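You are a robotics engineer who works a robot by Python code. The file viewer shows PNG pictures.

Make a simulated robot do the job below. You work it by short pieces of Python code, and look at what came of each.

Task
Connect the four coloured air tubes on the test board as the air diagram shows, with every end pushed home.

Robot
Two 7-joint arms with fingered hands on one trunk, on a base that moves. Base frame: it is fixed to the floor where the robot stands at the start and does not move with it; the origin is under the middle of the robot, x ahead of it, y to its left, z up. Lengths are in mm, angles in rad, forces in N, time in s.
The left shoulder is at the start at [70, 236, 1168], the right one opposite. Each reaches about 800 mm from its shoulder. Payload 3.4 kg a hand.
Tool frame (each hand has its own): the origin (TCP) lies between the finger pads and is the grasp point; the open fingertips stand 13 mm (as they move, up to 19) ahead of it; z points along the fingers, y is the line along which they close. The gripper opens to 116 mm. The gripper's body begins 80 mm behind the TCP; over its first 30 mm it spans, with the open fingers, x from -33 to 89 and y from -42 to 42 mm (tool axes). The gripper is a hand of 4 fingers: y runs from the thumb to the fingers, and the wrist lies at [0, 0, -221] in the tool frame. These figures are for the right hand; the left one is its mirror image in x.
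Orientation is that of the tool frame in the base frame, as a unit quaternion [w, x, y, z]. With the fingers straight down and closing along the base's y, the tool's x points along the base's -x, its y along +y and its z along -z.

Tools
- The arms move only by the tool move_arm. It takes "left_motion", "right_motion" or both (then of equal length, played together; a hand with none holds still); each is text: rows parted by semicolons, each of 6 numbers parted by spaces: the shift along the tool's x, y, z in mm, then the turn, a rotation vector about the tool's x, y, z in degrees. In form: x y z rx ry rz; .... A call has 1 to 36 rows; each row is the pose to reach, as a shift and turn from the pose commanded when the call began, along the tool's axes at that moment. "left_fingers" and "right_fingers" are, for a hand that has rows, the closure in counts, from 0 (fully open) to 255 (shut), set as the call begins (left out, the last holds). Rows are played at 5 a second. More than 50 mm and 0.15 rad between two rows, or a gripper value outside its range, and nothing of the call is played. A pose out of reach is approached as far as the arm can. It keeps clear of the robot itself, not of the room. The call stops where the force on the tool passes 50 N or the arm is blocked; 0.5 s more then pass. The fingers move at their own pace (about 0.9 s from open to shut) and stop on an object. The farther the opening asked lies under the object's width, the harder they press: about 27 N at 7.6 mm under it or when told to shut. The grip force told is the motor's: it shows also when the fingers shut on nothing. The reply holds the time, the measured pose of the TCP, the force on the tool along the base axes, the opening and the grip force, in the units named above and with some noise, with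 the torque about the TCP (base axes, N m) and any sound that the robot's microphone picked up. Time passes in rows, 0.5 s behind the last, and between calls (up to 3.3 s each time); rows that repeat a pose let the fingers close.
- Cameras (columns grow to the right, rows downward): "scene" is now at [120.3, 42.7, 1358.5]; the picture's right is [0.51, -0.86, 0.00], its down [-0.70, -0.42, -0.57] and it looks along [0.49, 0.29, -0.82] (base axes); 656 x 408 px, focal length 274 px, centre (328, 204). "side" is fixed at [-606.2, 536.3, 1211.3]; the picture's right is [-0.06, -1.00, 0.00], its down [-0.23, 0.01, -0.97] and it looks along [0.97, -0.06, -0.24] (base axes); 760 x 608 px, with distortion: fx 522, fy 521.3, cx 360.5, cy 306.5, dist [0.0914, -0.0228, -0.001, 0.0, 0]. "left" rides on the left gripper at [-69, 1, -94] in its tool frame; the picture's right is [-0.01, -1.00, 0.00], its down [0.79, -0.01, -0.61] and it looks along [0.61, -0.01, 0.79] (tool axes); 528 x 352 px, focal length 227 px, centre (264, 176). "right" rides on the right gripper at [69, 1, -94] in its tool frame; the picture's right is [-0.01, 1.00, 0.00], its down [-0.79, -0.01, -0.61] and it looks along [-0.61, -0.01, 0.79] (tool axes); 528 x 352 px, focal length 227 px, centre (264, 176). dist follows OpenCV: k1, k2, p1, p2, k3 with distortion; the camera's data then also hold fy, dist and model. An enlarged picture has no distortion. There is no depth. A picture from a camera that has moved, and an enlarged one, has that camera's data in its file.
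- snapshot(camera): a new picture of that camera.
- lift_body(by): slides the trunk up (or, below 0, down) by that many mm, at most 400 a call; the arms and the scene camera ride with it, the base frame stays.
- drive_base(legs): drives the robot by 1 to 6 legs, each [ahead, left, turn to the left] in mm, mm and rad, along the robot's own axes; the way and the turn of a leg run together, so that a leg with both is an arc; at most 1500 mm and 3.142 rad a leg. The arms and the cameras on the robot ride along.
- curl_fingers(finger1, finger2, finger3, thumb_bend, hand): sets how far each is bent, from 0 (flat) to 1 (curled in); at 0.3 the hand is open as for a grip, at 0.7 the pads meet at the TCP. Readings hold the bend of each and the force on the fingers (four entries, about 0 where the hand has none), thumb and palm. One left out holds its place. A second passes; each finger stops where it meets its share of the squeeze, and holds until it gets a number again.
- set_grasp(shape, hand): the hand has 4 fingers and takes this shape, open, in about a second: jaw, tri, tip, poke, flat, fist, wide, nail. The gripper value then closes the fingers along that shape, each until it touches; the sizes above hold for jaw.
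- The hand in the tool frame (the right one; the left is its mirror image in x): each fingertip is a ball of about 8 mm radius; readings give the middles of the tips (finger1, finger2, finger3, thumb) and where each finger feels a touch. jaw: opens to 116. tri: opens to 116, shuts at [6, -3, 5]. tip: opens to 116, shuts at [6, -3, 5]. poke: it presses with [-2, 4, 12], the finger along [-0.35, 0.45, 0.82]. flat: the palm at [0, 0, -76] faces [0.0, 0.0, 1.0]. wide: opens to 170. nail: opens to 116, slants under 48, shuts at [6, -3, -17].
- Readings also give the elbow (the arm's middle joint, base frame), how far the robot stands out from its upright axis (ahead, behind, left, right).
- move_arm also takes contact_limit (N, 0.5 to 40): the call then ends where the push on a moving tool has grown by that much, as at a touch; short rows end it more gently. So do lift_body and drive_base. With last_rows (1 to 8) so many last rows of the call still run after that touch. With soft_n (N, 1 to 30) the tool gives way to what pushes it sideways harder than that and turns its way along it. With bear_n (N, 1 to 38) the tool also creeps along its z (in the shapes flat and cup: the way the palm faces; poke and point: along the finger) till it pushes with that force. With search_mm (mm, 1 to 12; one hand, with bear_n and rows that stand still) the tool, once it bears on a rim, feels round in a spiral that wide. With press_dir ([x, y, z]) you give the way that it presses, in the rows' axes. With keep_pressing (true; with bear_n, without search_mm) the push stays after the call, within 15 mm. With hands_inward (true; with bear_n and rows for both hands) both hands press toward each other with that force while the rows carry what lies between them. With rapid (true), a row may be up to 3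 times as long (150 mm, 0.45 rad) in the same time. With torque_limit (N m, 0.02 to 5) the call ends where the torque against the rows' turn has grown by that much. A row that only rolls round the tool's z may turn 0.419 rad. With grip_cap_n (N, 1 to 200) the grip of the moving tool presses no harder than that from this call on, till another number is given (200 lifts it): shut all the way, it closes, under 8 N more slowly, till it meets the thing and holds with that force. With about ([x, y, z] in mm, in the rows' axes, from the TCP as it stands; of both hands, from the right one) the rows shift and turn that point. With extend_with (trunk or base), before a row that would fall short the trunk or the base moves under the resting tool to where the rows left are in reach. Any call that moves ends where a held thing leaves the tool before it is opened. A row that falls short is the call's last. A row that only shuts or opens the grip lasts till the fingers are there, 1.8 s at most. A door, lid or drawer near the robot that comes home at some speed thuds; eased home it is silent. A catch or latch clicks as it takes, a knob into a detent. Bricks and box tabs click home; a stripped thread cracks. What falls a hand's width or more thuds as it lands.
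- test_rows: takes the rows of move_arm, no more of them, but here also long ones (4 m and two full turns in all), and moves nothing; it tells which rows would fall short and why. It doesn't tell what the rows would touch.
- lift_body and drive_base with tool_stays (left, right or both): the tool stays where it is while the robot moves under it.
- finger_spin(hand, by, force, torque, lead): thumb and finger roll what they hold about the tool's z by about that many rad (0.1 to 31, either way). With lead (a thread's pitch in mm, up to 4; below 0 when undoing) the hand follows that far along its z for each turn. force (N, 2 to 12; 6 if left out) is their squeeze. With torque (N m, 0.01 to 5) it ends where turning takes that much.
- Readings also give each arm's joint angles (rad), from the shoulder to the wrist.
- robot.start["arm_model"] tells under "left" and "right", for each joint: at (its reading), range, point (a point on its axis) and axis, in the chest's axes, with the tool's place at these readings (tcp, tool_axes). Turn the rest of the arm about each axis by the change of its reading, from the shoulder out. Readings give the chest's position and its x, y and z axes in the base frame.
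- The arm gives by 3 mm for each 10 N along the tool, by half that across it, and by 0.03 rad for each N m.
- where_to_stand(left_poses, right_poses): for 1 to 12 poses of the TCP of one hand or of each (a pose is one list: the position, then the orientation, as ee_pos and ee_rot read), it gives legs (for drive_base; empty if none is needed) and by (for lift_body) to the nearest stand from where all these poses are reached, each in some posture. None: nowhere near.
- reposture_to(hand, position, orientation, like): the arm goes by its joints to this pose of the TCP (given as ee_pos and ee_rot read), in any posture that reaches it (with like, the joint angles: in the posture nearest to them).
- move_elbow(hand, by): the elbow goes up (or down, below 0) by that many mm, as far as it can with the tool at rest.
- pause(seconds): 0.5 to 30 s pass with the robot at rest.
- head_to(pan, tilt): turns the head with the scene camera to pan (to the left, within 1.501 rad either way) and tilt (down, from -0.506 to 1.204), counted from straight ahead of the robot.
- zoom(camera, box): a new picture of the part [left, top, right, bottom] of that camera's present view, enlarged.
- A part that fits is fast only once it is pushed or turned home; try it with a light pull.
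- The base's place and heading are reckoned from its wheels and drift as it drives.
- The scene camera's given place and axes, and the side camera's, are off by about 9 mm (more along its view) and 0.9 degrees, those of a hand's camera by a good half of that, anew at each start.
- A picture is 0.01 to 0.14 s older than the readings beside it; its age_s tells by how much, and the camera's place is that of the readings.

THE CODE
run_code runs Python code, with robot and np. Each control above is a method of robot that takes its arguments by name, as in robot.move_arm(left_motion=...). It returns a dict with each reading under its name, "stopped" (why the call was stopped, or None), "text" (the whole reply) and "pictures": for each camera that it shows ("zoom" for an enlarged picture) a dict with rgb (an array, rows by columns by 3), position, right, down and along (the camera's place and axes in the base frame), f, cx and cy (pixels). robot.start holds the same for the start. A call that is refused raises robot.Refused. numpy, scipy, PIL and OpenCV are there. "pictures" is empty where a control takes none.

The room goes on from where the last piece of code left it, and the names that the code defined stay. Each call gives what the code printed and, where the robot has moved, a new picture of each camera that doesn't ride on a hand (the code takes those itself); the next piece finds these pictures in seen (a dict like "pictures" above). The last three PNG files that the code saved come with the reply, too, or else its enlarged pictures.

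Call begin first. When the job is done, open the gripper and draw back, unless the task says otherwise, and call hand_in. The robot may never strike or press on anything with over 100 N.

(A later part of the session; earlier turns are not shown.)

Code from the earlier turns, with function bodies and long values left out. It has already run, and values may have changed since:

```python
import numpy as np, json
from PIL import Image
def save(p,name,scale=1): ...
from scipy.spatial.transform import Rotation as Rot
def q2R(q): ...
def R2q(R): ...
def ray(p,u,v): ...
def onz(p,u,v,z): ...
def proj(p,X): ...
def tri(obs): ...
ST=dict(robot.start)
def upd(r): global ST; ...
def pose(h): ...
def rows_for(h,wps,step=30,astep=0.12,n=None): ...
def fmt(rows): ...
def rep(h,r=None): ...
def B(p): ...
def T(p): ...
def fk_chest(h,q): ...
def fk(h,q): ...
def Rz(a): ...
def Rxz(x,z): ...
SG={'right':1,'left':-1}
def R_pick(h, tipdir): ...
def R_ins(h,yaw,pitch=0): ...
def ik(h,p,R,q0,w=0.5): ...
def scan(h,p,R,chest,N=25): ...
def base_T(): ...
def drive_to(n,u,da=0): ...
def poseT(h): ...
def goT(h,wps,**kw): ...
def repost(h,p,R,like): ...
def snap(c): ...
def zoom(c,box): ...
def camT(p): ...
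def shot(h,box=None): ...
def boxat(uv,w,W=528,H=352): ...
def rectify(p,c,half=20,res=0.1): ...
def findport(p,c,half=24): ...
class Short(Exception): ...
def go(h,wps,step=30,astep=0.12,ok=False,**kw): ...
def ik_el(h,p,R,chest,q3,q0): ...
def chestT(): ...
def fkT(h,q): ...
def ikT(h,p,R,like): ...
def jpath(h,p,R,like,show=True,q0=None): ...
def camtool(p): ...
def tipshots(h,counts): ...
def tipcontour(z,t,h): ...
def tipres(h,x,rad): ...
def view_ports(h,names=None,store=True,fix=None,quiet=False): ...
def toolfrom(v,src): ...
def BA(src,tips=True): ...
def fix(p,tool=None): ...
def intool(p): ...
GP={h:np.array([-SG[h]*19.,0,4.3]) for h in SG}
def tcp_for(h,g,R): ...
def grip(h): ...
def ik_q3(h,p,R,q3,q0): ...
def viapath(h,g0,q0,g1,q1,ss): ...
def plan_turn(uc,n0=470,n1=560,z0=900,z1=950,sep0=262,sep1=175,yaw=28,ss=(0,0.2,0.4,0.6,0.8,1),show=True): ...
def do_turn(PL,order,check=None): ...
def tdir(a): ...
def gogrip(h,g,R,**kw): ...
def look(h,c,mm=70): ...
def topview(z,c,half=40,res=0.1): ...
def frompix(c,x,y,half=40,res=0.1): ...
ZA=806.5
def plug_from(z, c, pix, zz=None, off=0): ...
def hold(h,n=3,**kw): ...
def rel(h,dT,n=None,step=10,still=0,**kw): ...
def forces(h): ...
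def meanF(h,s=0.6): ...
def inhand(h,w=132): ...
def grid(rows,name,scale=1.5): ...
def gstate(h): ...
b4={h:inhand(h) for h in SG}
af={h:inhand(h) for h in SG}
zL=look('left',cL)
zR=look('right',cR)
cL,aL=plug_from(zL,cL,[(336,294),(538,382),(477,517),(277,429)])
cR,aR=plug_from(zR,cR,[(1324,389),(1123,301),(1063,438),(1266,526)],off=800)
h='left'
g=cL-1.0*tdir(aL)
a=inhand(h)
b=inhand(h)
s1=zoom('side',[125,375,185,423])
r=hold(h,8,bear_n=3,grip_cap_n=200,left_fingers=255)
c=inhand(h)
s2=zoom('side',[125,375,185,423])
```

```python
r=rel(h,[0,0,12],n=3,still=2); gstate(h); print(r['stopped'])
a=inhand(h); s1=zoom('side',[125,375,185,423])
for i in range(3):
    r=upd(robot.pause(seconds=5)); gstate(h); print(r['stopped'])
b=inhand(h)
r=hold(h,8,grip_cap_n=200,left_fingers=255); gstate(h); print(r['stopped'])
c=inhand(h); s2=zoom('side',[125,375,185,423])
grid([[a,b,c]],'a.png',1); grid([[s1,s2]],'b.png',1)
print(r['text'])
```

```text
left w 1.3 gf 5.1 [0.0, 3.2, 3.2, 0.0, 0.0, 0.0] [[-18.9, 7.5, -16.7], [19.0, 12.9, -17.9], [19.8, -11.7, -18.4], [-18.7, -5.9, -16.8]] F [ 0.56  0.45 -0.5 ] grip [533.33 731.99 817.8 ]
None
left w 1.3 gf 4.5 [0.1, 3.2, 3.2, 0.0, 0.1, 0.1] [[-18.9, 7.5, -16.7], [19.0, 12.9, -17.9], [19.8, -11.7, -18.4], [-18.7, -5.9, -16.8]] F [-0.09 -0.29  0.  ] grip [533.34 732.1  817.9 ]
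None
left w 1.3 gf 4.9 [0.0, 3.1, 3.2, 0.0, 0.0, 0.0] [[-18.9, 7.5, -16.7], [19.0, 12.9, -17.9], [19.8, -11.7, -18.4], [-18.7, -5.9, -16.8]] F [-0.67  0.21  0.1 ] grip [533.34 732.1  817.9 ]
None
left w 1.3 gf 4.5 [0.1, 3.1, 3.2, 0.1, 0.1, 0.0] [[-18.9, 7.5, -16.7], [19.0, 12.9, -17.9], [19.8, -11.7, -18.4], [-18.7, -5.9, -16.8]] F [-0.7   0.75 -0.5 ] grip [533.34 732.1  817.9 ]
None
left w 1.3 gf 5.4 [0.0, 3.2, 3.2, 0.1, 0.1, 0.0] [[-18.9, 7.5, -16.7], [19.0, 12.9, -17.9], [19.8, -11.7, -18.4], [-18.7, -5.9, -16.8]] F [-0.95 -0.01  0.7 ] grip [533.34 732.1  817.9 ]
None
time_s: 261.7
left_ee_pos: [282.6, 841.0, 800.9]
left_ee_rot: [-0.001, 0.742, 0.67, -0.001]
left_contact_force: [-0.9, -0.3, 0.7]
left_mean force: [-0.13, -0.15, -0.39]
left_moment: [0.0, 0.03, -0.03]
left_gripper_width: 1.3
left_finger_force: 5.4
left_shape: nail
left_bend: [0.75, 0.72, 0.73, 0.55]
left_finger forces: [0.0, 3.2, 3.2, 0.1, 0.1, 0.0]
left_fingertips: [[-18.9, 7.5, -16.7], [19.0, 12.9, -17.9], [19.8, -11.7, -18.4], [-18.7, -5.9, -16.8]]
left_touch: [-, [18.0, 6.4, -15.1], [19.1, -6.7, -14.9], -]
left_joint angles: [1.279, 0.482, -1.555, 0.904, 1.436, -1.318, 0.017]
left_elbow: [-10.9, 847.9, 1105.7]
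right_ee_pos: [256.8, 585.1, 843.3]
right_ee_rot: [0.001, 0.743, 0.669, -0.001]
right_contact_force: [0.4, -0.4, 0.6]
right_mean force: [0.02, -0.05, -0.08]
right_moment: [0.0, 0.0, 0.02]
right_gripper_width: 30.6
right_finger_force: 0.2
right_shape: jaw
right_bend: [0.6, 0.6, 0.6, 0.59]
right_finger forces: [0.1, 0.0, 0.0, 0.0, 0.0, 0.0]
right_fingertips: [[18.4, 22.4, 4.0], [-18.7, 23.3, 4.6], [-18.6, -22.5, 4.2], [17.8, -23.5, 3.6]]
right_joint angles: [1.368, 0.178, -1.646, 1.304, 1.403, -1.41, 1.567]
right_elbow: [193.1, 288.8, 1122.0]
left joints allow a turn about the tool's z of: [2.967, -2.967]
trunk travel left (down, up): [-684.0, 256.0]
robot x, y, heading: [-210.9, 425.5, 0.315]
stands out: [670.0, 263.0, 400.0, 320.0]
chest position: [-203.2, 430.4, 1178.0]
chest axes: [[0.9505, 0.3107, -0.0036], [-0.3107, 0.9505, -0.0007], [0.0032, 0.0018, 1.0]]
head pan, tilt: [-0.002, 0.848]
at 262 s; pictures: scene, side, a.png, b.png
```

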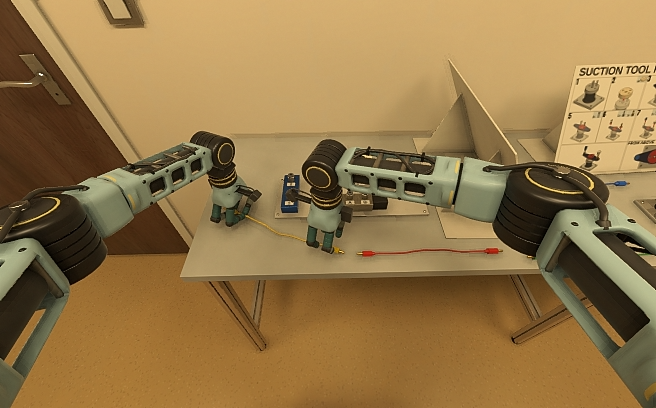

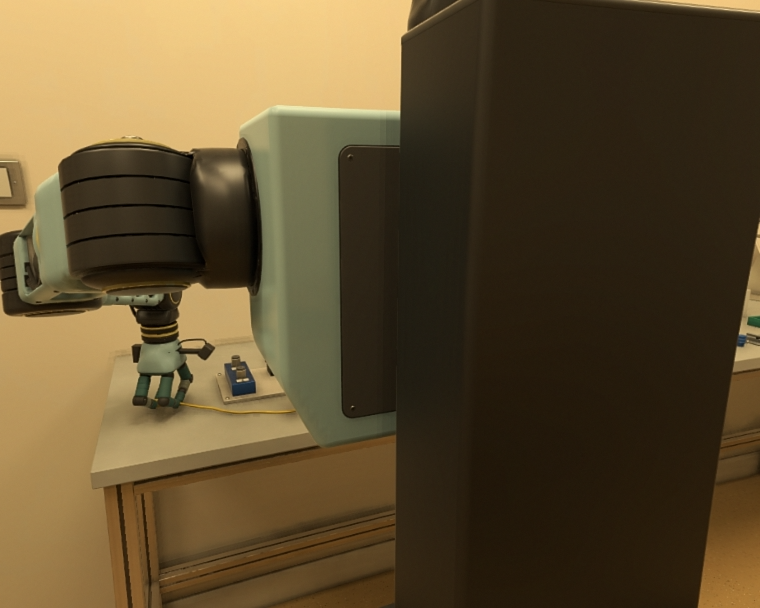

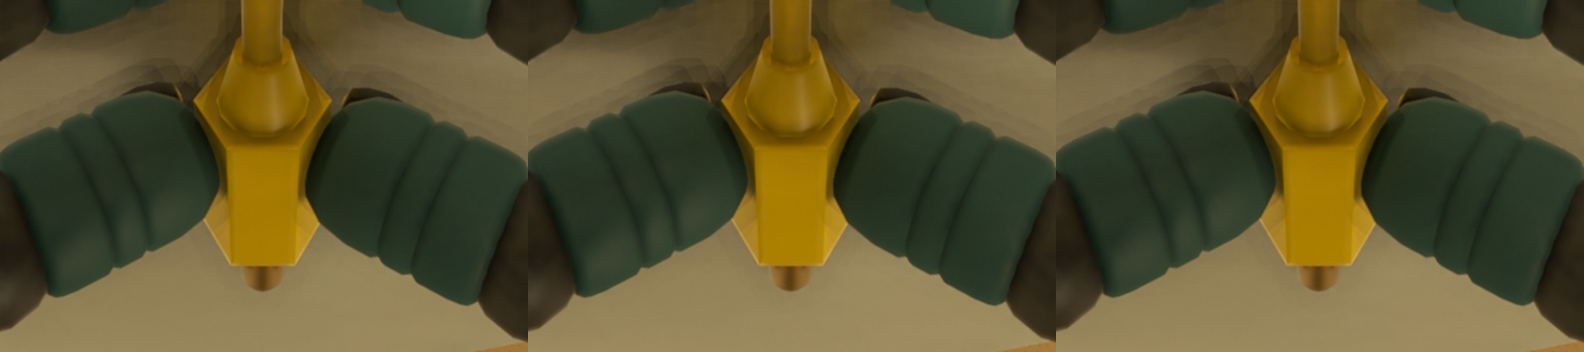

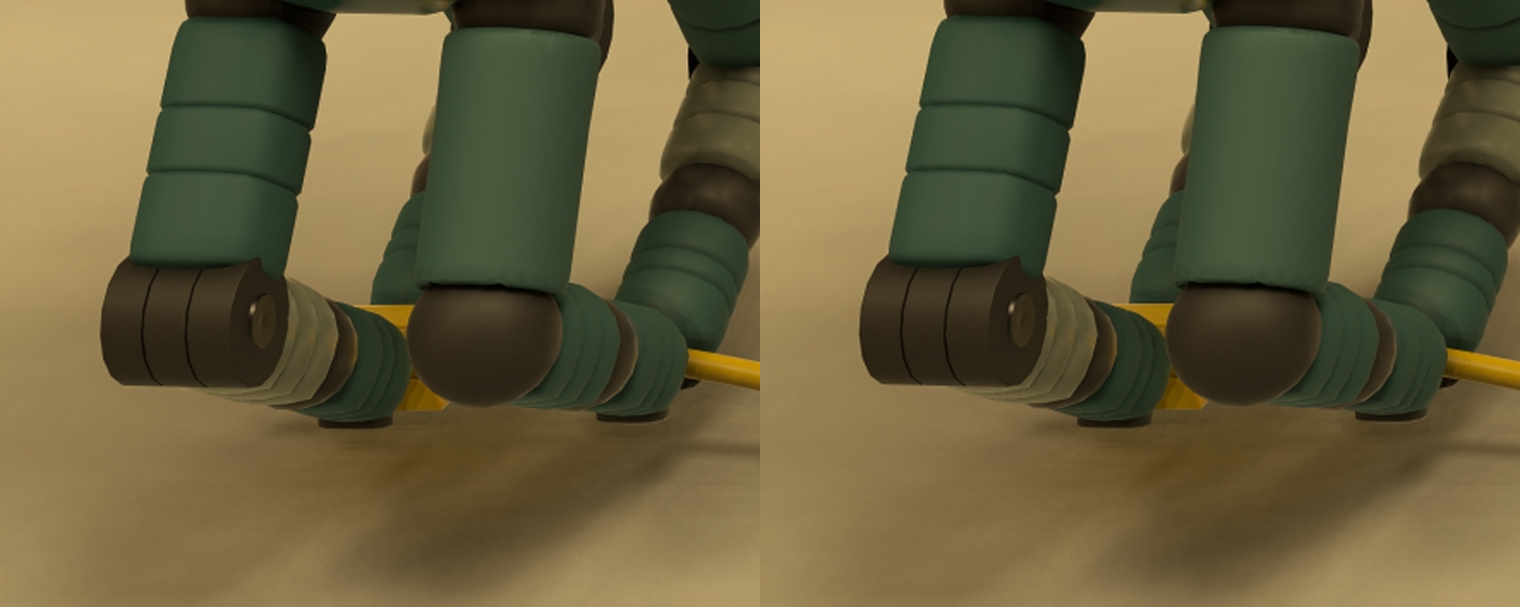

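```python
GP['right']=np.array([-19.,0,-17.])
def nailpick(h,c,a,back=2.0):
    g=c-back*tdir(a); g[2]=826; R=R_pick(h,tdir(a))
    gogrip(h,g,R); g[2]=815; gogrip(h,g,R)
    r=rel(h,[0,0,-11],n=15,contact_limit=2.0); print('touch',bool(r['stopped']),grip(h))
    assert r['stopped'] and grip(h)[2]<811.5
    hold(h,4,bear_n=3)
    r=hold(h,8,bear_n=3,grip_cap_n=5,**{h+'_fingers':255}); gstate(h); print(r['stopped'],ST.get(h+'_touch'))
    r=hold(h,5,bear_n=3,grip_cap_n=200,**{h+'_fingers':255}); gstate(h)
    r=rel(h,[0,0,12],n=3,still=2); gstate(h); print(r['stopped'],ST.get(h+'_touch'))
h='right'
upd(robot.set_grasp(shape='nail',hand=h)); hold(h,6,right_fingers=200)
nailpick(h,cR,aR)
REF={h:inhand(h) for h in SG}
grid([[REF['left'],REF['right']]],'a.png')
```

```text
touch True [416.39 462.75 809.92]
right w 1.4 gf 5.1 [0.0, 3.7, 3.8, 0.0, 0.0, 0.0] [[19.1, 8.9, -16.3], [-19.4, 12.7, -18.1], [-19.1, -13.1, -17.7], [19.3, -6.0, -16.5]] F [0.82 0.26 1.8 ] grip [414.8  462.9  808.06]
None [None, [-18.3, 8.1, -14.8], [-19.4, -7.6, -15.1], None]
right w 1.5 gf 4.9 [0.0, 4.1, 4.3, 0.1, 0.0, 0.0] [[19.1, 8.9, -16.3], [-19.4, 12.7, -18.1], [-19.1, -13.1, -17.7], [19.3, -6.0, -16.5]] F [1.26 0.33 3.8 ] grip [414.82 462.94 808.02]
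right w 1.4 gf 5.1 [0.0, 3.1, 2.8, 0.1, 0.0, 0.0] [[19.1, 8.9, -16.3], [-19.4, 12.7, -18.1], [-19.1, -13.1, -17.7], [19.3, -6.0, -16.5]] F [-0.21 -0.98 -0.2 ] grip [415.85 462.88 818.96]
None [None, [-18.1, 7.8, -15.5], [-19.5, -7.5, -15.0], None]
at 275 s; pictures: scene, side, a.png
```

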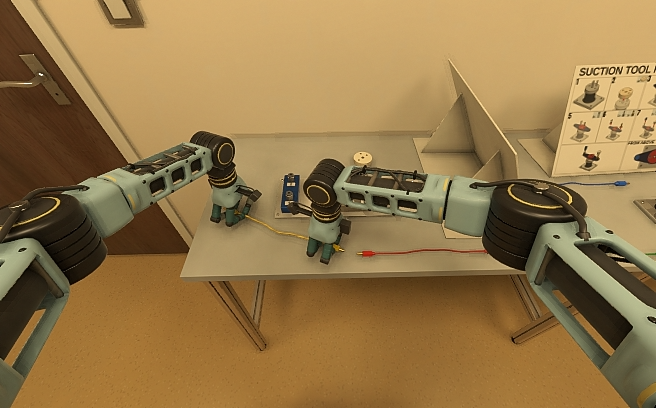

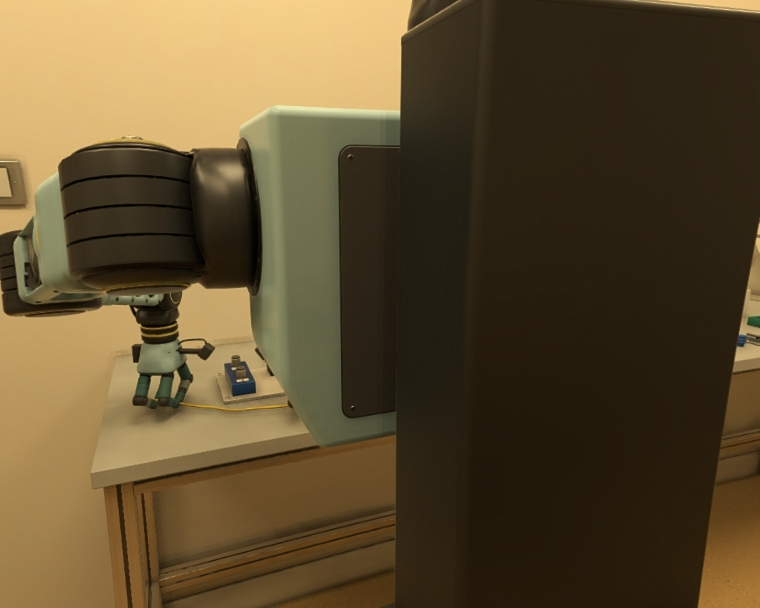

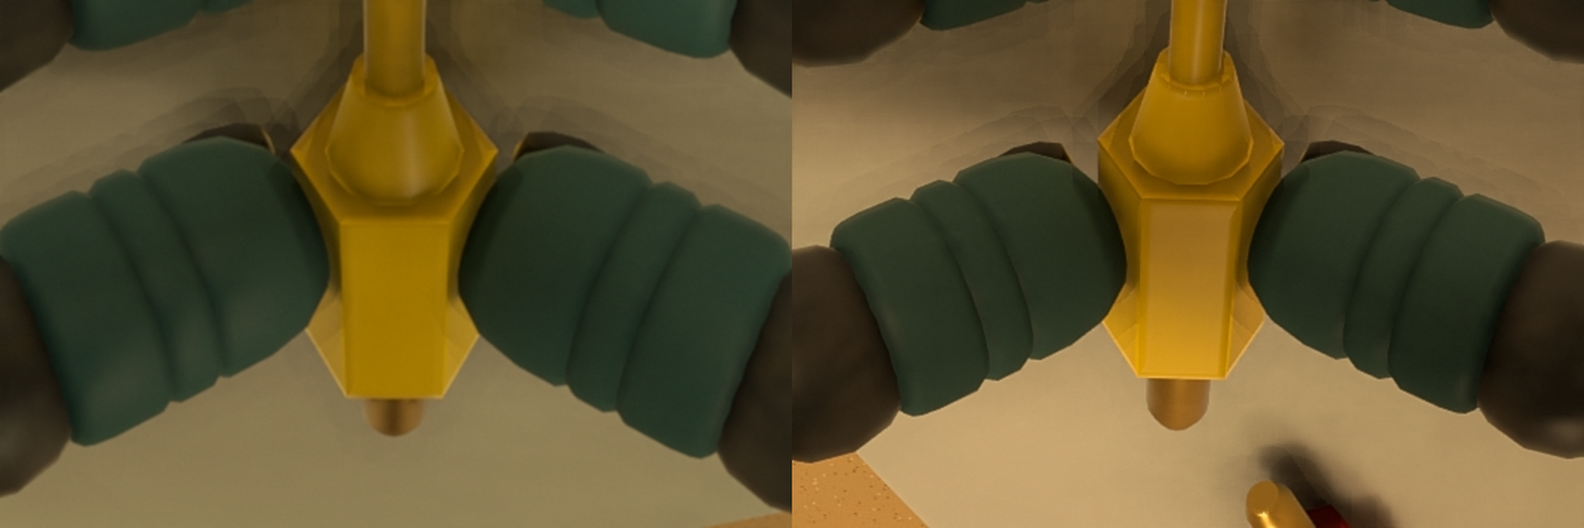

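```python
def grip_rows(h,wps,ns):
    t0,R0=poseT(h); gp,Rp=grip(h),R0; rows=[]
    for (g,R),k in zip(wps,ns):
        rv=Rot.from_matrix(Rp.T@R).as_rotvec(); g=np.array(g,float)
        for j in range(1,k+1):
            s=j/k; Rj=Rp@Rot.from_rotvec(rv*s).as_matrix(); t=tcp_for(h,gp+(g-gp)*s,Rj)
            rows.append(np.r_[R0.T@(t-t0),np.degrees(Rot.from_matrix(R0.T@Rj).as_rotvec())])
        gp,Rp=g,R
    return rows
def nrows(h,wps,step,astep):
    gp,Rp=grip(h),poseT(h)[1]; ns=[]
    for g,R in wps:
        ns.append(max(1,int(np.ceil(max(np.linalg.norm(np.array(g)-gp)/step,np.linalg.norm(Rot.from_matrix(Rp.T@R).as_rotvec())/astep))))); gp,Rp=np.array(g),R
    return ns
def gmove(L=None,R=None,step=12,astep=0.06,ok=False,**kw):
    W={h:w for h,w in(('left',L),('right',R)) if w}
    ns=np.max([nrows(h,w,step,astep) for h,w in W.items()],0)
    assert ns.sum()<=36,ns
    r=upd(robot.move_arm(**{h+'_motion':fmt(grip_rows(h,w,ns)) for h,w in W.items()},**kw))
    for h,w in W.items():
        e=np.array(w[-1][0])-grip(h); ea=np.linalg.norm(Rot.from_matrix(poseT(h)[1].T@w[-1][1]).as_rotvec())
        if r['stopped'] or np.linalg.norm(e)>7 or ea>0.04:
            print('!!',h,r['stopped'],e,ea,ST[h+'_joint angles'])
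            if not ok: raise Short('short')
    return r
def ff(): print('ff',ST['left_finger forces'][:4],ST['right_finger forces'][:4],'sep',np.linalg.norm(grip('left')-grip('right')).round())
gl,gr=grip('left'),grip('right'); d=(gl-gr)/np.linalg.norm(gl-gr)
gmove(L=[(gl-8*d+[0,0,50],poseT('left')[1])],R=[(gr+8*d+[0,0,50],poseT('right')[1])]); ff()
gmove(L=[(gl-10*d+[0,0,110],poseT('left')[1]),([460,560+135,930],R_pick('left',[0,1,0]))],R=[(gr+10*d+[0,0,110],poseT('right')[1]),([460,560-135,930],R_pick('right',[0,-1,0]))]); ff()
grid([[inhand('left'),inhand('right')]],'a.png')
save(zoom('scene',[160,100,420,260]),'b.png',1.5)
```

```text
ff [0.1, 3.0, 3.0, 0.0] [0.0, 3.0, 2.9, 0.0] sep 280.0
ff [0.0, 2.8, 2.8, 0.1] [0.0, 2.9, 2.7, 0.0] sep 269.0
at 279 s; pictures: scene, side, a.png, b.png
```

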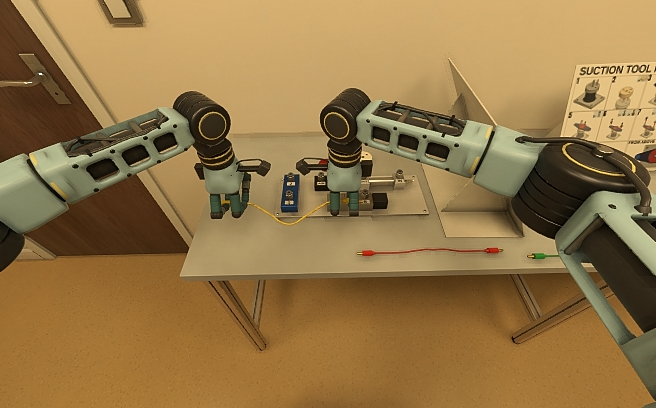

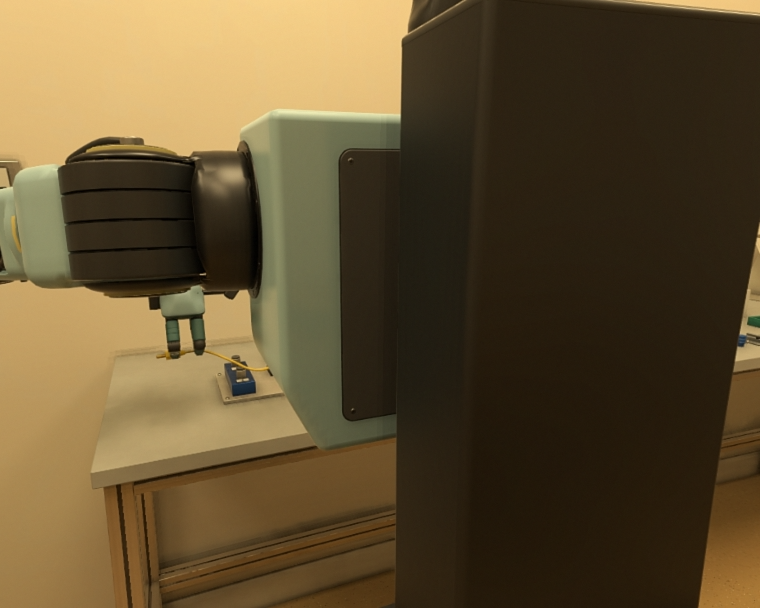

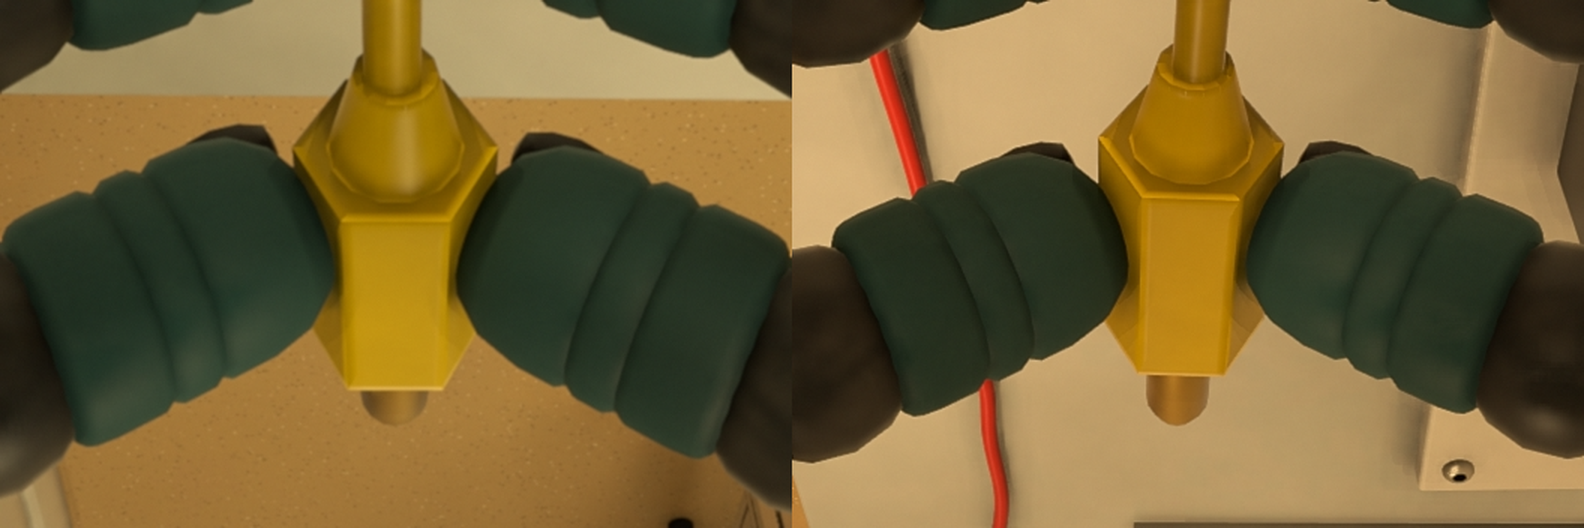

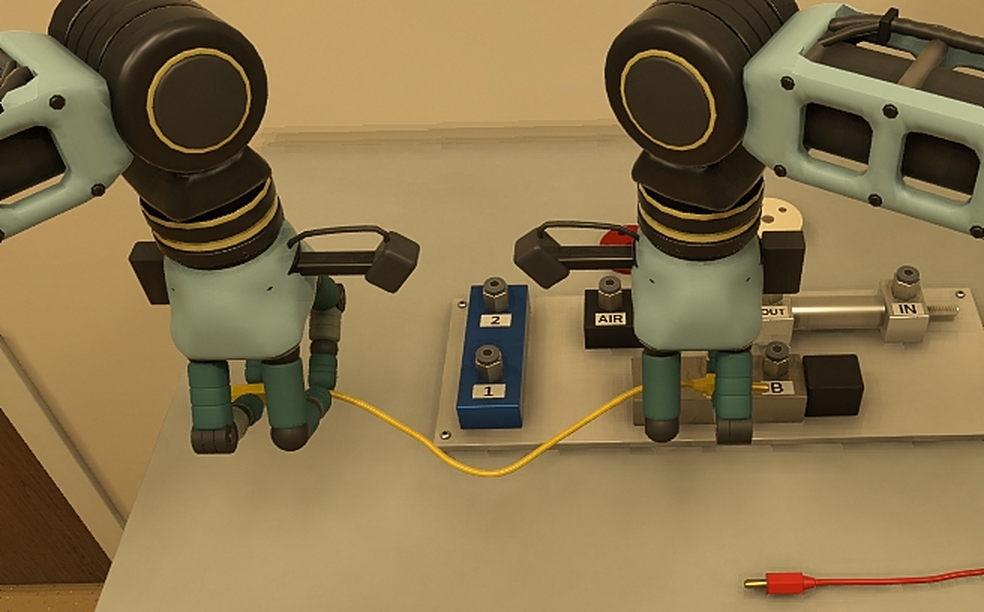

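```python
ss=np.linspace(0,1,8)
PL=plan_turn(560,n0=460,n1=540,z0=930,z1=950,sep0=266,sep1=175,yaw=32,ss=ss,show=False)
pics=[]
def chk(i):
    ff(); pics.append(zoom('scene',[140,90,440,277])['rgb'])
    assert min(ST['left_finger forces'][1:3]+ST['right_finger forces'][1:3])>1.2
do_turn(PL,[1,2,3,4],chk)
grid([pics[0:2],pics[2:4]],'a.png',1.2)
grid([[inhand('left'),inhand('right')]],'b.png')
```

```text
left [476.38 663.4  920.4 ] [1.433, 0.873, -1.522, 1.641, 1.517, -1.243, 0.836] elbow [ 196.49  898.91 1153.7 ] None
right [472.03 457.72 922.8 ] [1.511, 0.428, -1.621, 1.401, 1.677, -1.182, 0.923] elbow [ 267.18  149.31 1161.1 ] None
ff [0.0, 2.7, 2.6, 0.1] [0.0, 9.5, 9.5, 0.0] sep 252.0
left [492.18 656.66 929.4 ] [1.374, 0.995, -1.489, 1.724, 1.545, -0.977, 0.881] elbow [ 168.96  921.16 1144.6 ] None
right [485.   465.75 932.4 ] [1.375, 0.578, -1.503, 1.492, 1.726, -0.937, 0.826] elbow [ 245.8   112.06 1129.1 ] None
ff [0.1, 0.0, 0.1, 0.1] [0.1, 23.1, 19.7, 0.0] sep 240.0
Traceback (most recent call last):
  File "code35", line 8, in <module>
    do_turn(PL,[1,2,3,4],chk)
    ~~~~~~~^^^^^^^^^^^^^^^^^^
  File "code24", line 9, in do_turn
    if check: check(i)
              ~~~~~^^^
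  File "code35", line 7, in chk
    assert min(ST['left_finger forces'][1:3]+ST['right_finger forces'][1:3])>1.2
           ^^^^^^^^^^^^^^^^^^^^^^^^^^^^^^^^^^^^^^^^^^^^^^^^^^^^^^^^^^^^^^^^^^^^^
AssertionError
at 285 s; pictures: scene, side, 659_zoom.png, 662_zoom.png
```

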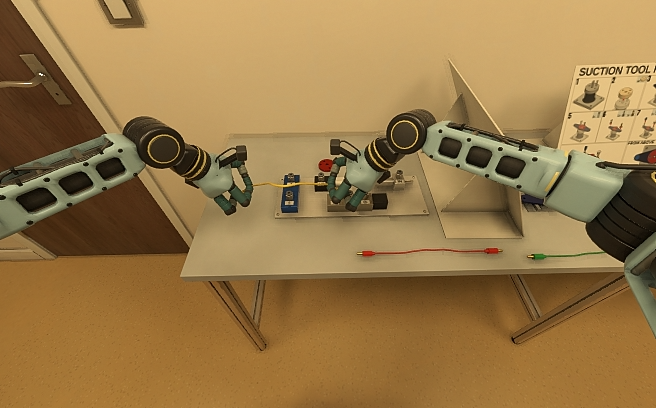

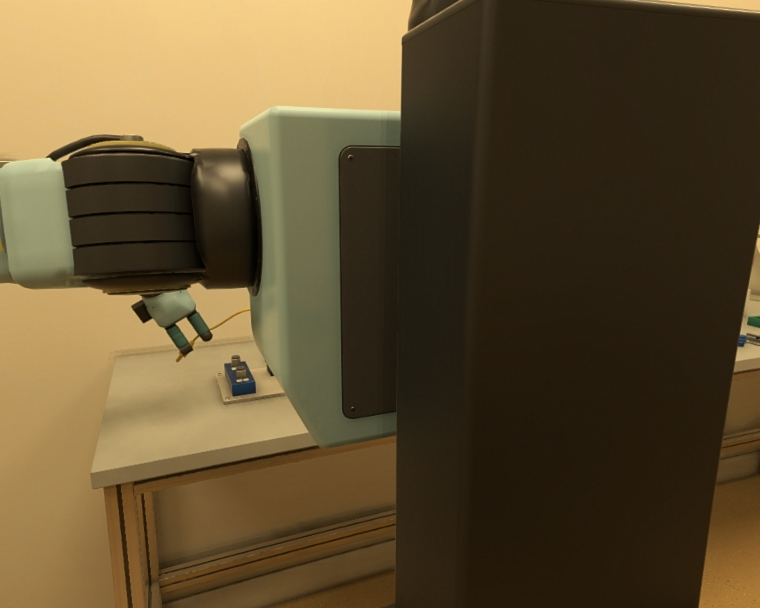

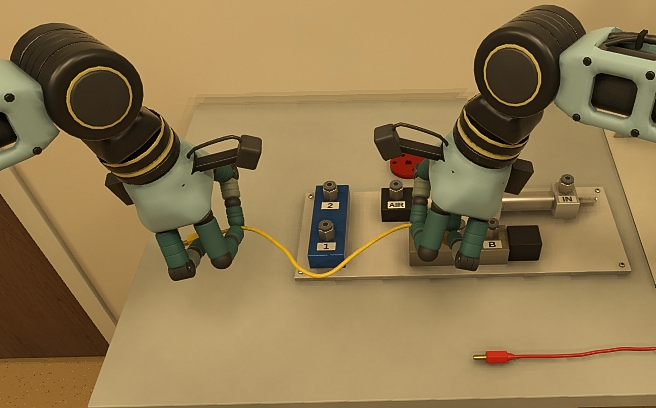

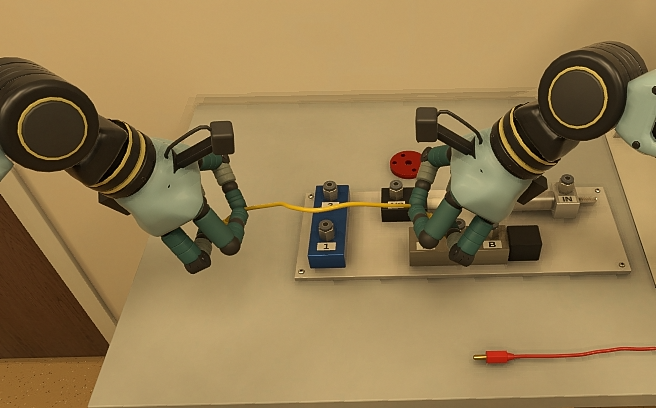

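```python
for h in SG: gstate(h); print(ST.get(h+'_touch'))
grid([[inhand('left',200),inhand('right',200)]],'a.png')
save(zoom('side',[140,290,260,386]),'b.png')
```

```text
right w 0.0 gf 27.2 [0.1, 23.1, 19.7, 0.0, 0.0, 0.0] [[19.0, 6.6, -17.5], [-18.8, 9.9, -15.6], [-18.8, -6.0, -23.2], [18.8, -4.5, -18.3]] F [ 0.13 -0.25 -0.4 ] grip [483.18 440.42 934.73]
[None, [-16.3, 6.7, -10.5], [-15.5, -2.0, -15.4], None]
left w 0.0 gf 17.9 [0.1, 0.0, 0.1, 0.1, 0.1, 0.0] [[-19.2, 7.1, -18.6], [19.1, 5.8, -21.9], [19.0, -4.9, -20.1], [-18.8, -4.7, -16.6]] F [-0.19 -0.26 -0.3 ] grip [484.5  680.59 935.51]
[None, [18.3, 6.3, -15.3], [18.3, -6.0, -15.6], None]
at 285 s; pictures: a.png, b.png
```

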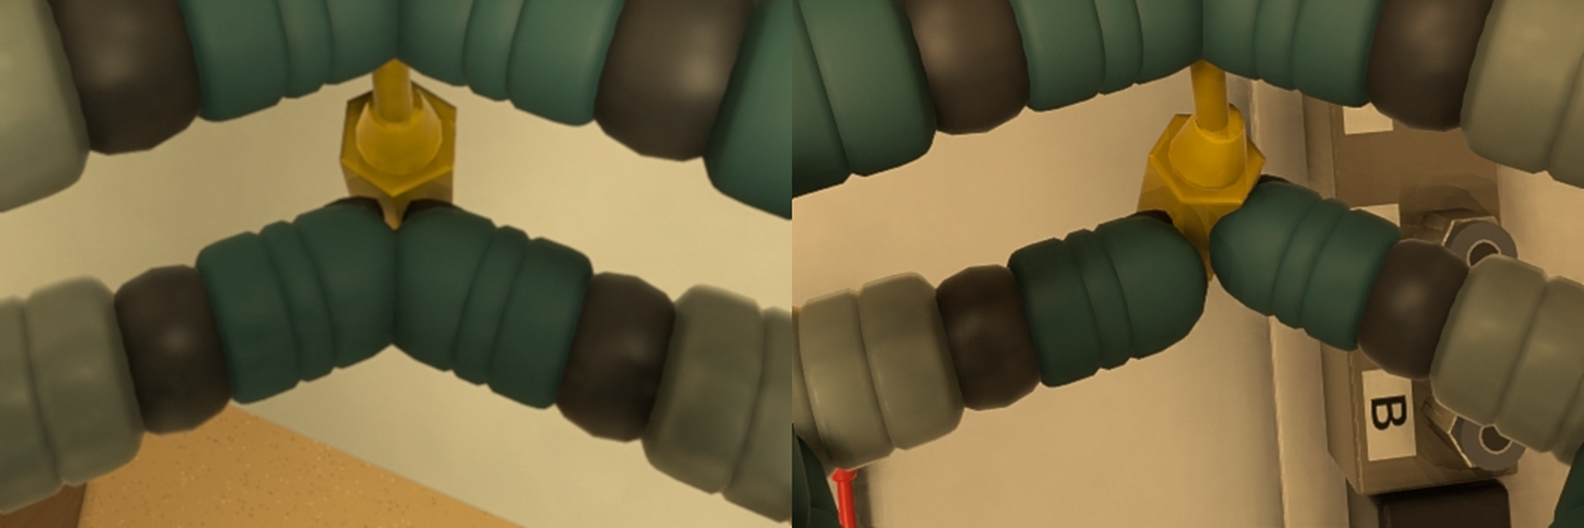

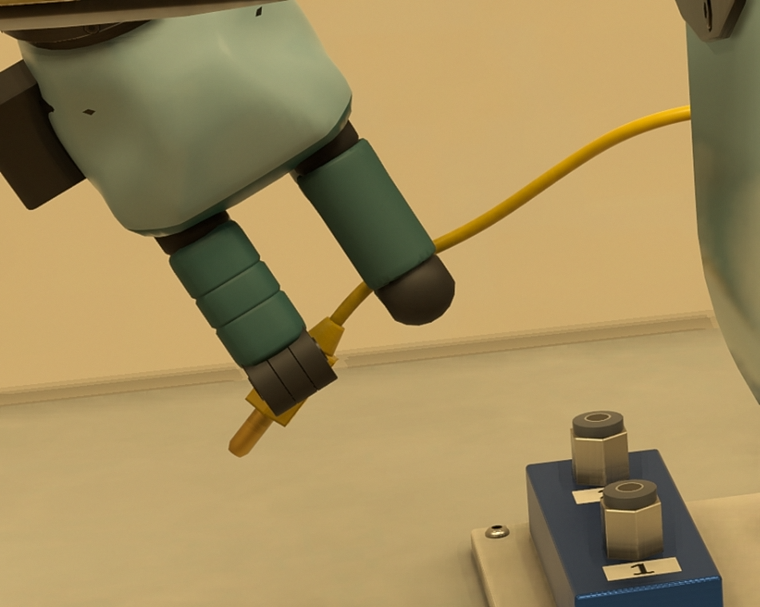

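```python
do_turn(PL,[1,0])
for h in SG: gstate(h)
gmove(L=[([455,745,880],R_pick('left',[0,1,0]))],R=[([455,465,880],R_pick('right',[0,-1,0]))])
gmove(L=[([455,748,845],R_pick('left',[0,1,0]))],R=[([455,462,845],R_pick('right',[0,-1,0]))])
grid([[inhand('left',200),inhand('right',200)]],'a.png')
save(zoom('side',[100,340,300,460]),'b.png')
```

```text
left [475.31 663.32 921.2 ] [1.447, 0.88, -1.532, 1.649, 1.524, -1.237, 0.841] elbow [ 196.44  900.08 1154.7 ] None
right [472.88 455.45 922.4 ] [1.501, 0.429, -1.616, 1.401, 1.667, -1.178, 0.922] elbow [ 262.04  145.71 1160.8 ] None
left [460.23 673.61 913.4 ] [1.494, 0.721, -1.599, 1.513, 1.515, -1.489, 0.792] elbow [ 221.73  868.56 1162.  ] None
right [460.18 446.29 912.8 ] [1.506, 0.236, -1.607, 1.257, 1.527, -1.501, 1.031] elbow [ 275.07  199.81 1156.9 ] None
right w 0.0 gf 27.1 [0.0, 0.0, 0.0, 0.0, 0.0, 0.0] [[19.0, 6.6, -17.5], [-18.8, 6.0, -19.8], [-18.5, -3.8, -24.2], [18.8, -4.5, -18.3]] F [-0.34 -0.73 -0.5 ] grip [460.19 427.28 929.79]
left w 0.0 gf 27.0 [0.0, 0.0, 0.0, 0.1, 0.0, 0.1] [[-19.6, 5.7, -17.5], [18.3, 4.9, -21.3], [19.0, -4.9, -20.1], [-19.2, -4.0, -16.8]] F [ 0.19  0.26 -0.5 ] grip [460.23 692.22 930.48]
at 293 s; pictures: scene, side, a.png, b.png
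```

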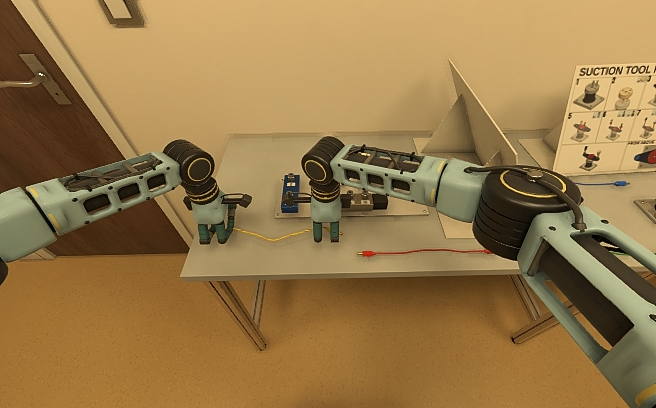

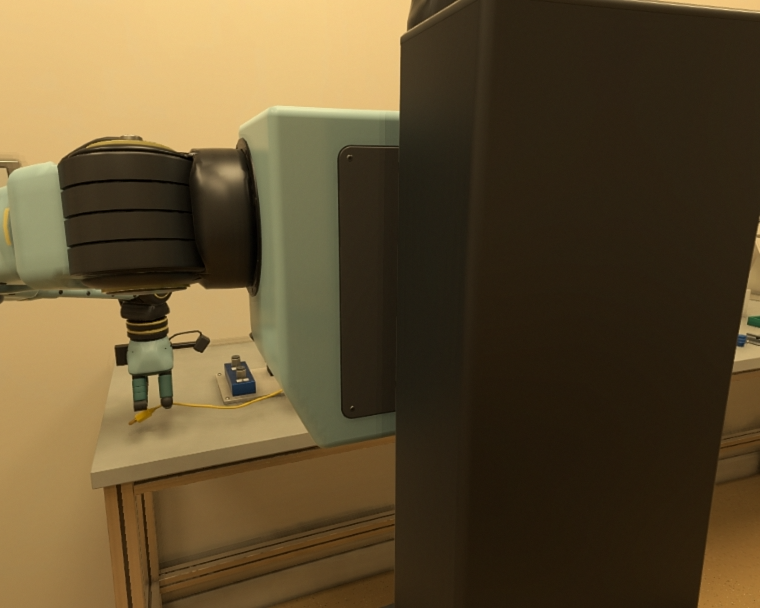

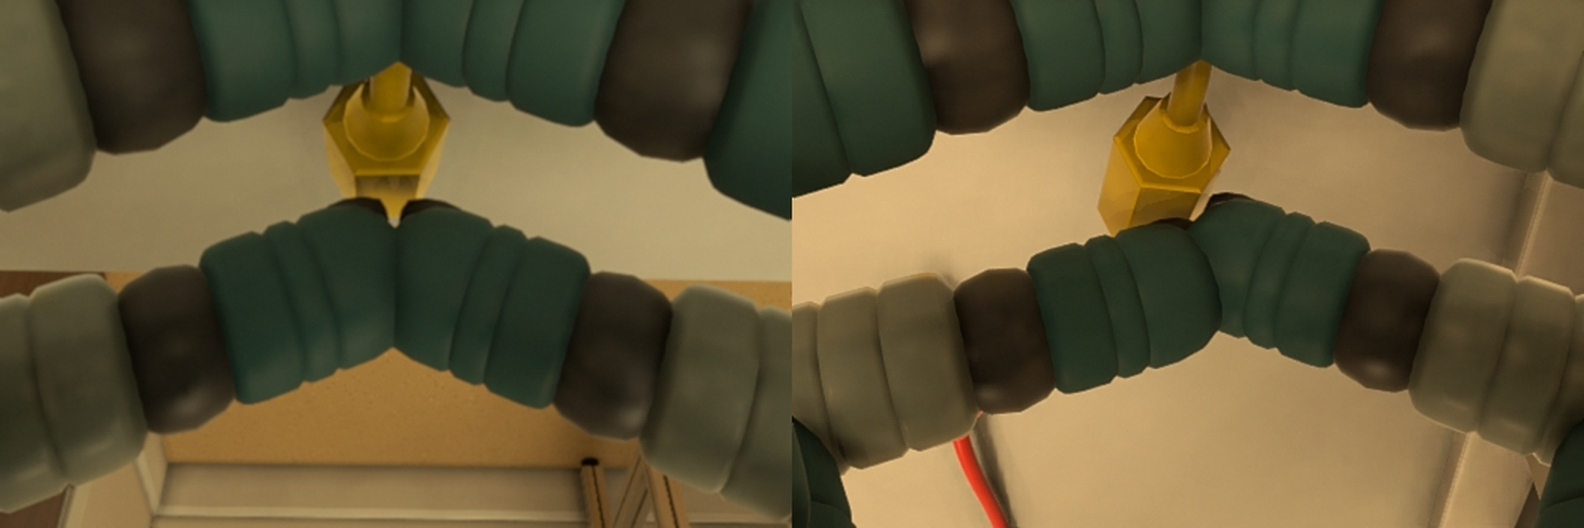

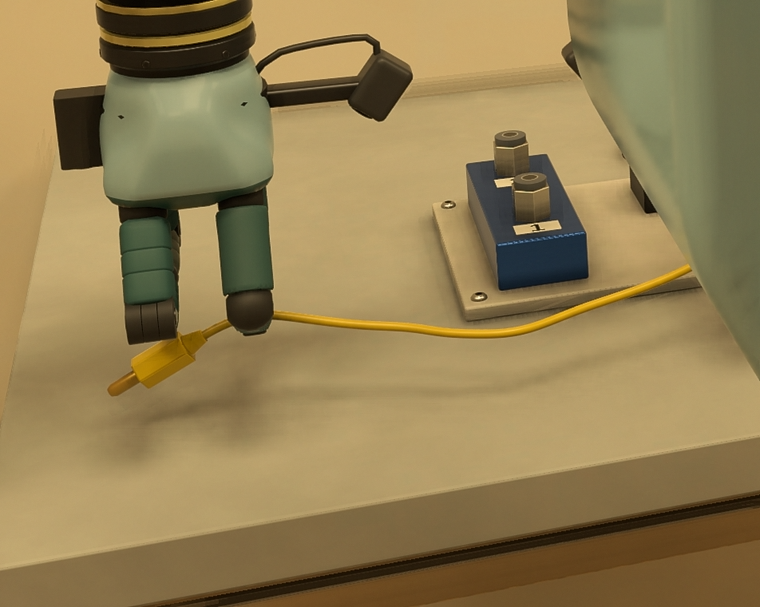

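```python
gmove(L=[([455,750,824],R_pick('left',[0,1,0]))],R=[([455,460,824],R_pick('right',[0,-1,0]))],step=4,contact_limit=3,ok=True)
for h in SG: gstate(h)
z6=';'.join(['0 0 0 0 0 0']*6)
upd(robot.move_arm(left_motion=z6,right_motion=z6,left_fingers=190,right_fingers=190))
gmove(L=[([455,745,850],R_pick('left',[0,1,0]))],R=[([455,465,850],R_pick('right',[0,-1,0]))])
cL=np.array([455,750,ZA]);cR=np.array([452,460,ZA])
zL=look('left',cL); zR=look('right',cR)
Image.fromarray(np.hstack([topview(zL,cL),topview(zR,cR)])).save('a.png')
```

```text
right w 0.0 gf 27.0 [0.0, 0.0, 0.0, 0.1, 0.0, 0.0] [[19.0, 6.6, -17.5], [-18.8, 6.0, -19.8], [-18.5, -3.8, -24.2], [18.8, -4.5, -18.3]] F [-0.95  0.31  0.8 ] grip [454.39 461.09 822.44]
left w 0.0 gf 24.2 [0.0, 0.0, 0.0, 0.0, 0.0, 0.0] [[-19.6, 5.7, -17.5], [18.3, 4.9, -21.3], [19.0, -4.9, -20.1], [-19.2, -4.0, -16.8]] F [ 0.45 -0.88 -0.3 ] grip [454.81 750.06 823.11]
at 297 s; pictures: scene, side, a.png
```

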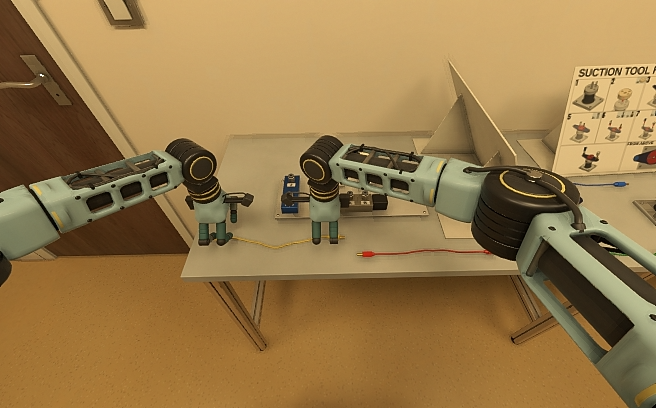

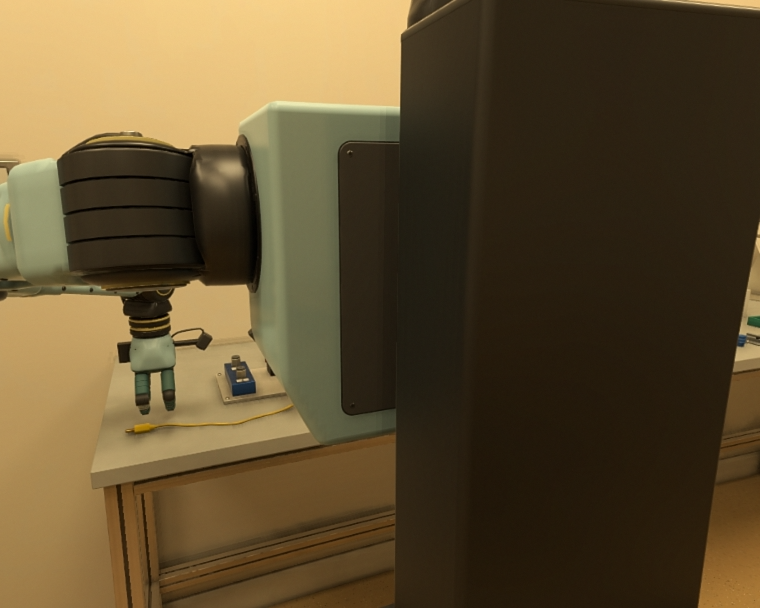

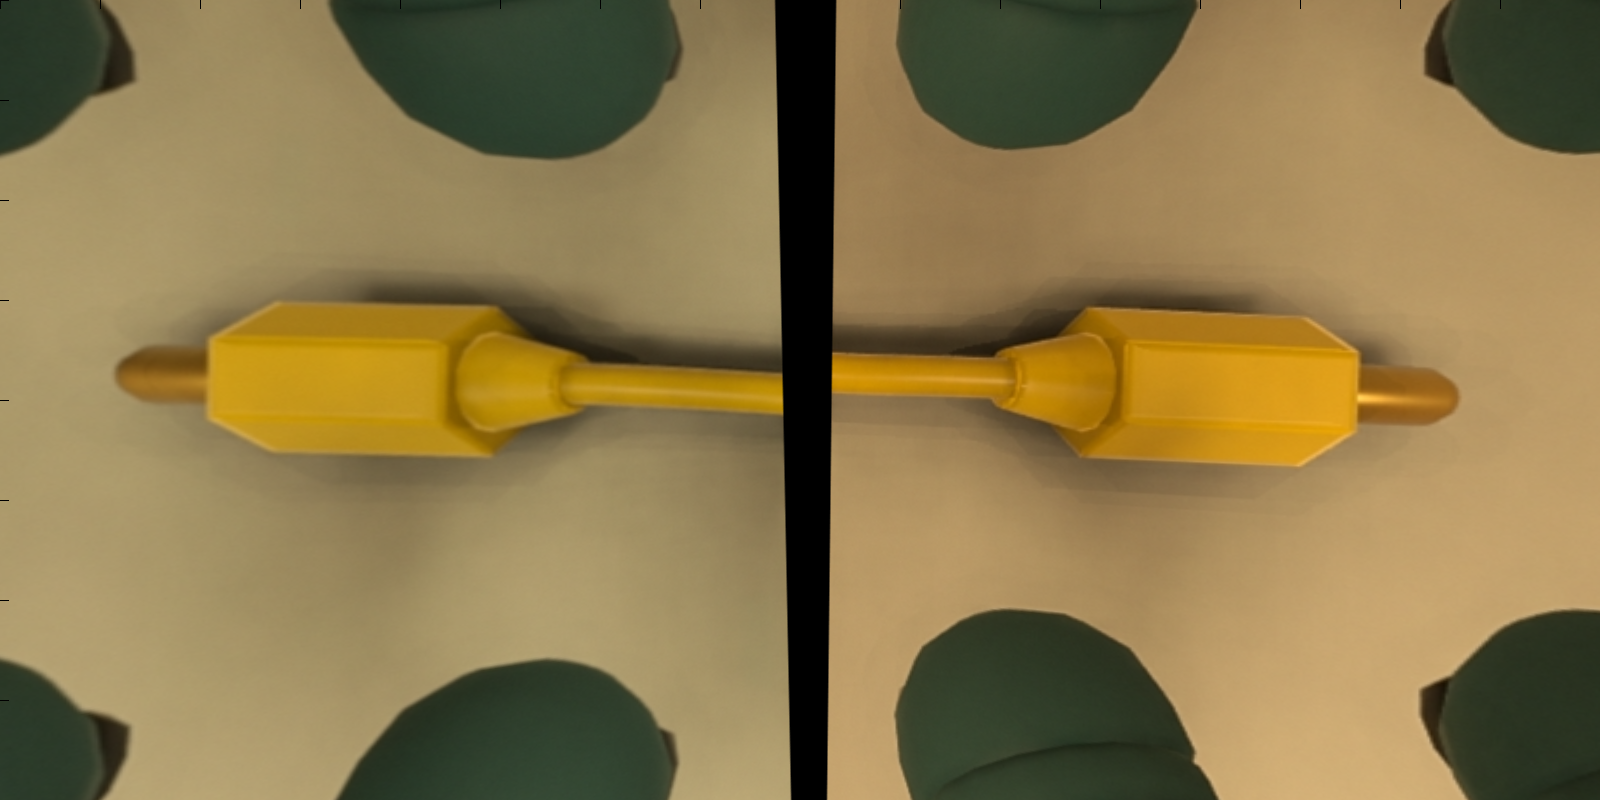

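```python
cL,aL=plug_from(zL,cL,[(277,302),(497,307),(493,457),(274,451)])
cR,aR=plug_from(zR,cR,[(1306,318),(1087,308),(1081,456),(1300,466)],off=800)
def nailpick(h,c,a,back=2.0,lift=True):
    g=c-back*tdir(a); g[2]=826; R=R_pick(h,tdir(a))
    gogrip(h,g,R,**{h+'_fingers':200}); g[2]=815; gogrip(h,g,R)
    r=rel(h,[0,0,-11],n=15,contact_limit=2.0); print('touch',bool(r['stopped']),grip(h))
    assert r['stopped'] and grip(h)[2]<811.5
    hold(h,4,bear_n=3.5)
    r=hold(h,8,bear_n=3.5,grip_cap_n=5,**{h+'_fingers':255}); gstate(h); print(r['stopped'],ST.get(h+'_touch'))
    REF0[h]=inhand(h)
    if lift:
        r=rel(h,[0,0,10],n=3,still=2); gstate(h); print(r['stopped'],ST.get(h+'_touch'))
REF0={}
nailpick('left',cL,aL); nailpick('right',cR,aR)
REF={h:inhand(h) for h in SG}
grid([[REF0['left'],REF0['right']],[REF['left'],REF['right']]],'a.png')
```

```text
centre [457.08 751.48 806.5 ] len 21.96 wid 14.9 15.01 ang 88.6
centre [453.3  460.65 806.5 ] len 21.92 wid 14.81 14.81 ang -92.6
touch True [458.27 747.67 808.71]
left w 1.7 gf 5.3 [0.0, 3.7, 4.2, 0.1, 1.4, 0.0] [[-19.2, 8.7, -17.1], [18.8, 13.1, -17.6], [19.6, -11.4, -17.5], [-18.1, -6.3, -17.4]] F [-0.14  1.2   2.2 ] grip [458.29 747.76 808.2 ]
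None [None, [19.4, 7.3, -15.1], [19.2, -7.6, -16.0], [-19.8, -2.6, -9.7]]
left w 1.6 gf 5.1 [0.0, 3.3, 3.4, 0.0, 0.0, 0.0] [[-19.2, 8.7, -17.1], [18.8, 13.1, -17.6], [19.6, -11.4, -17.5], [-18.1, -6.3, -17.4]] F [-0.61  1.04  0.5 ] grip [458.22 746.89 817.55]
None [None, [18.8, 6.7, -15.0], [19.0, -7.2, -15.4], None]
touch True [454.87 461.43 808.72]
right w 3.2 gf 4.7 [0.6, 3.6, 3.2, 0.1, 1.0, 0.1] [[19.0, 8.8, -16.5], [-19.0, 13.7, -17.7], [-19.5, -12.5, -18.1], [18.8, -7.4, -16.9]] F [0.28 0.22 2.4 ] grip [454.49 462.02 808.18]
None [[17.5, 5.7, -8.6], [-17.6, 7.5, -15.2], [-19.0, -6.5, -15.5], [16.7, -4.3, -9.3]]
right w 2.7 gf 4.8 [0.1, 2.7, 2.6, 0.0, 0.1, 0.0] [[19.0, 8.8, -16.5], [-19.0, 13.7, -17.7], [-20.0, -11.5, -17.6], [18.8, -7.4, -16.9]] F [ 0.04 -0.54  0.2 ] grip [455.32 462.01 817.23]
None [None, [-18.0, 7.5, -15.1], [-19.3, -6.7, -15.1], None]
at 314 s; pictures: scene, side, a.png
```

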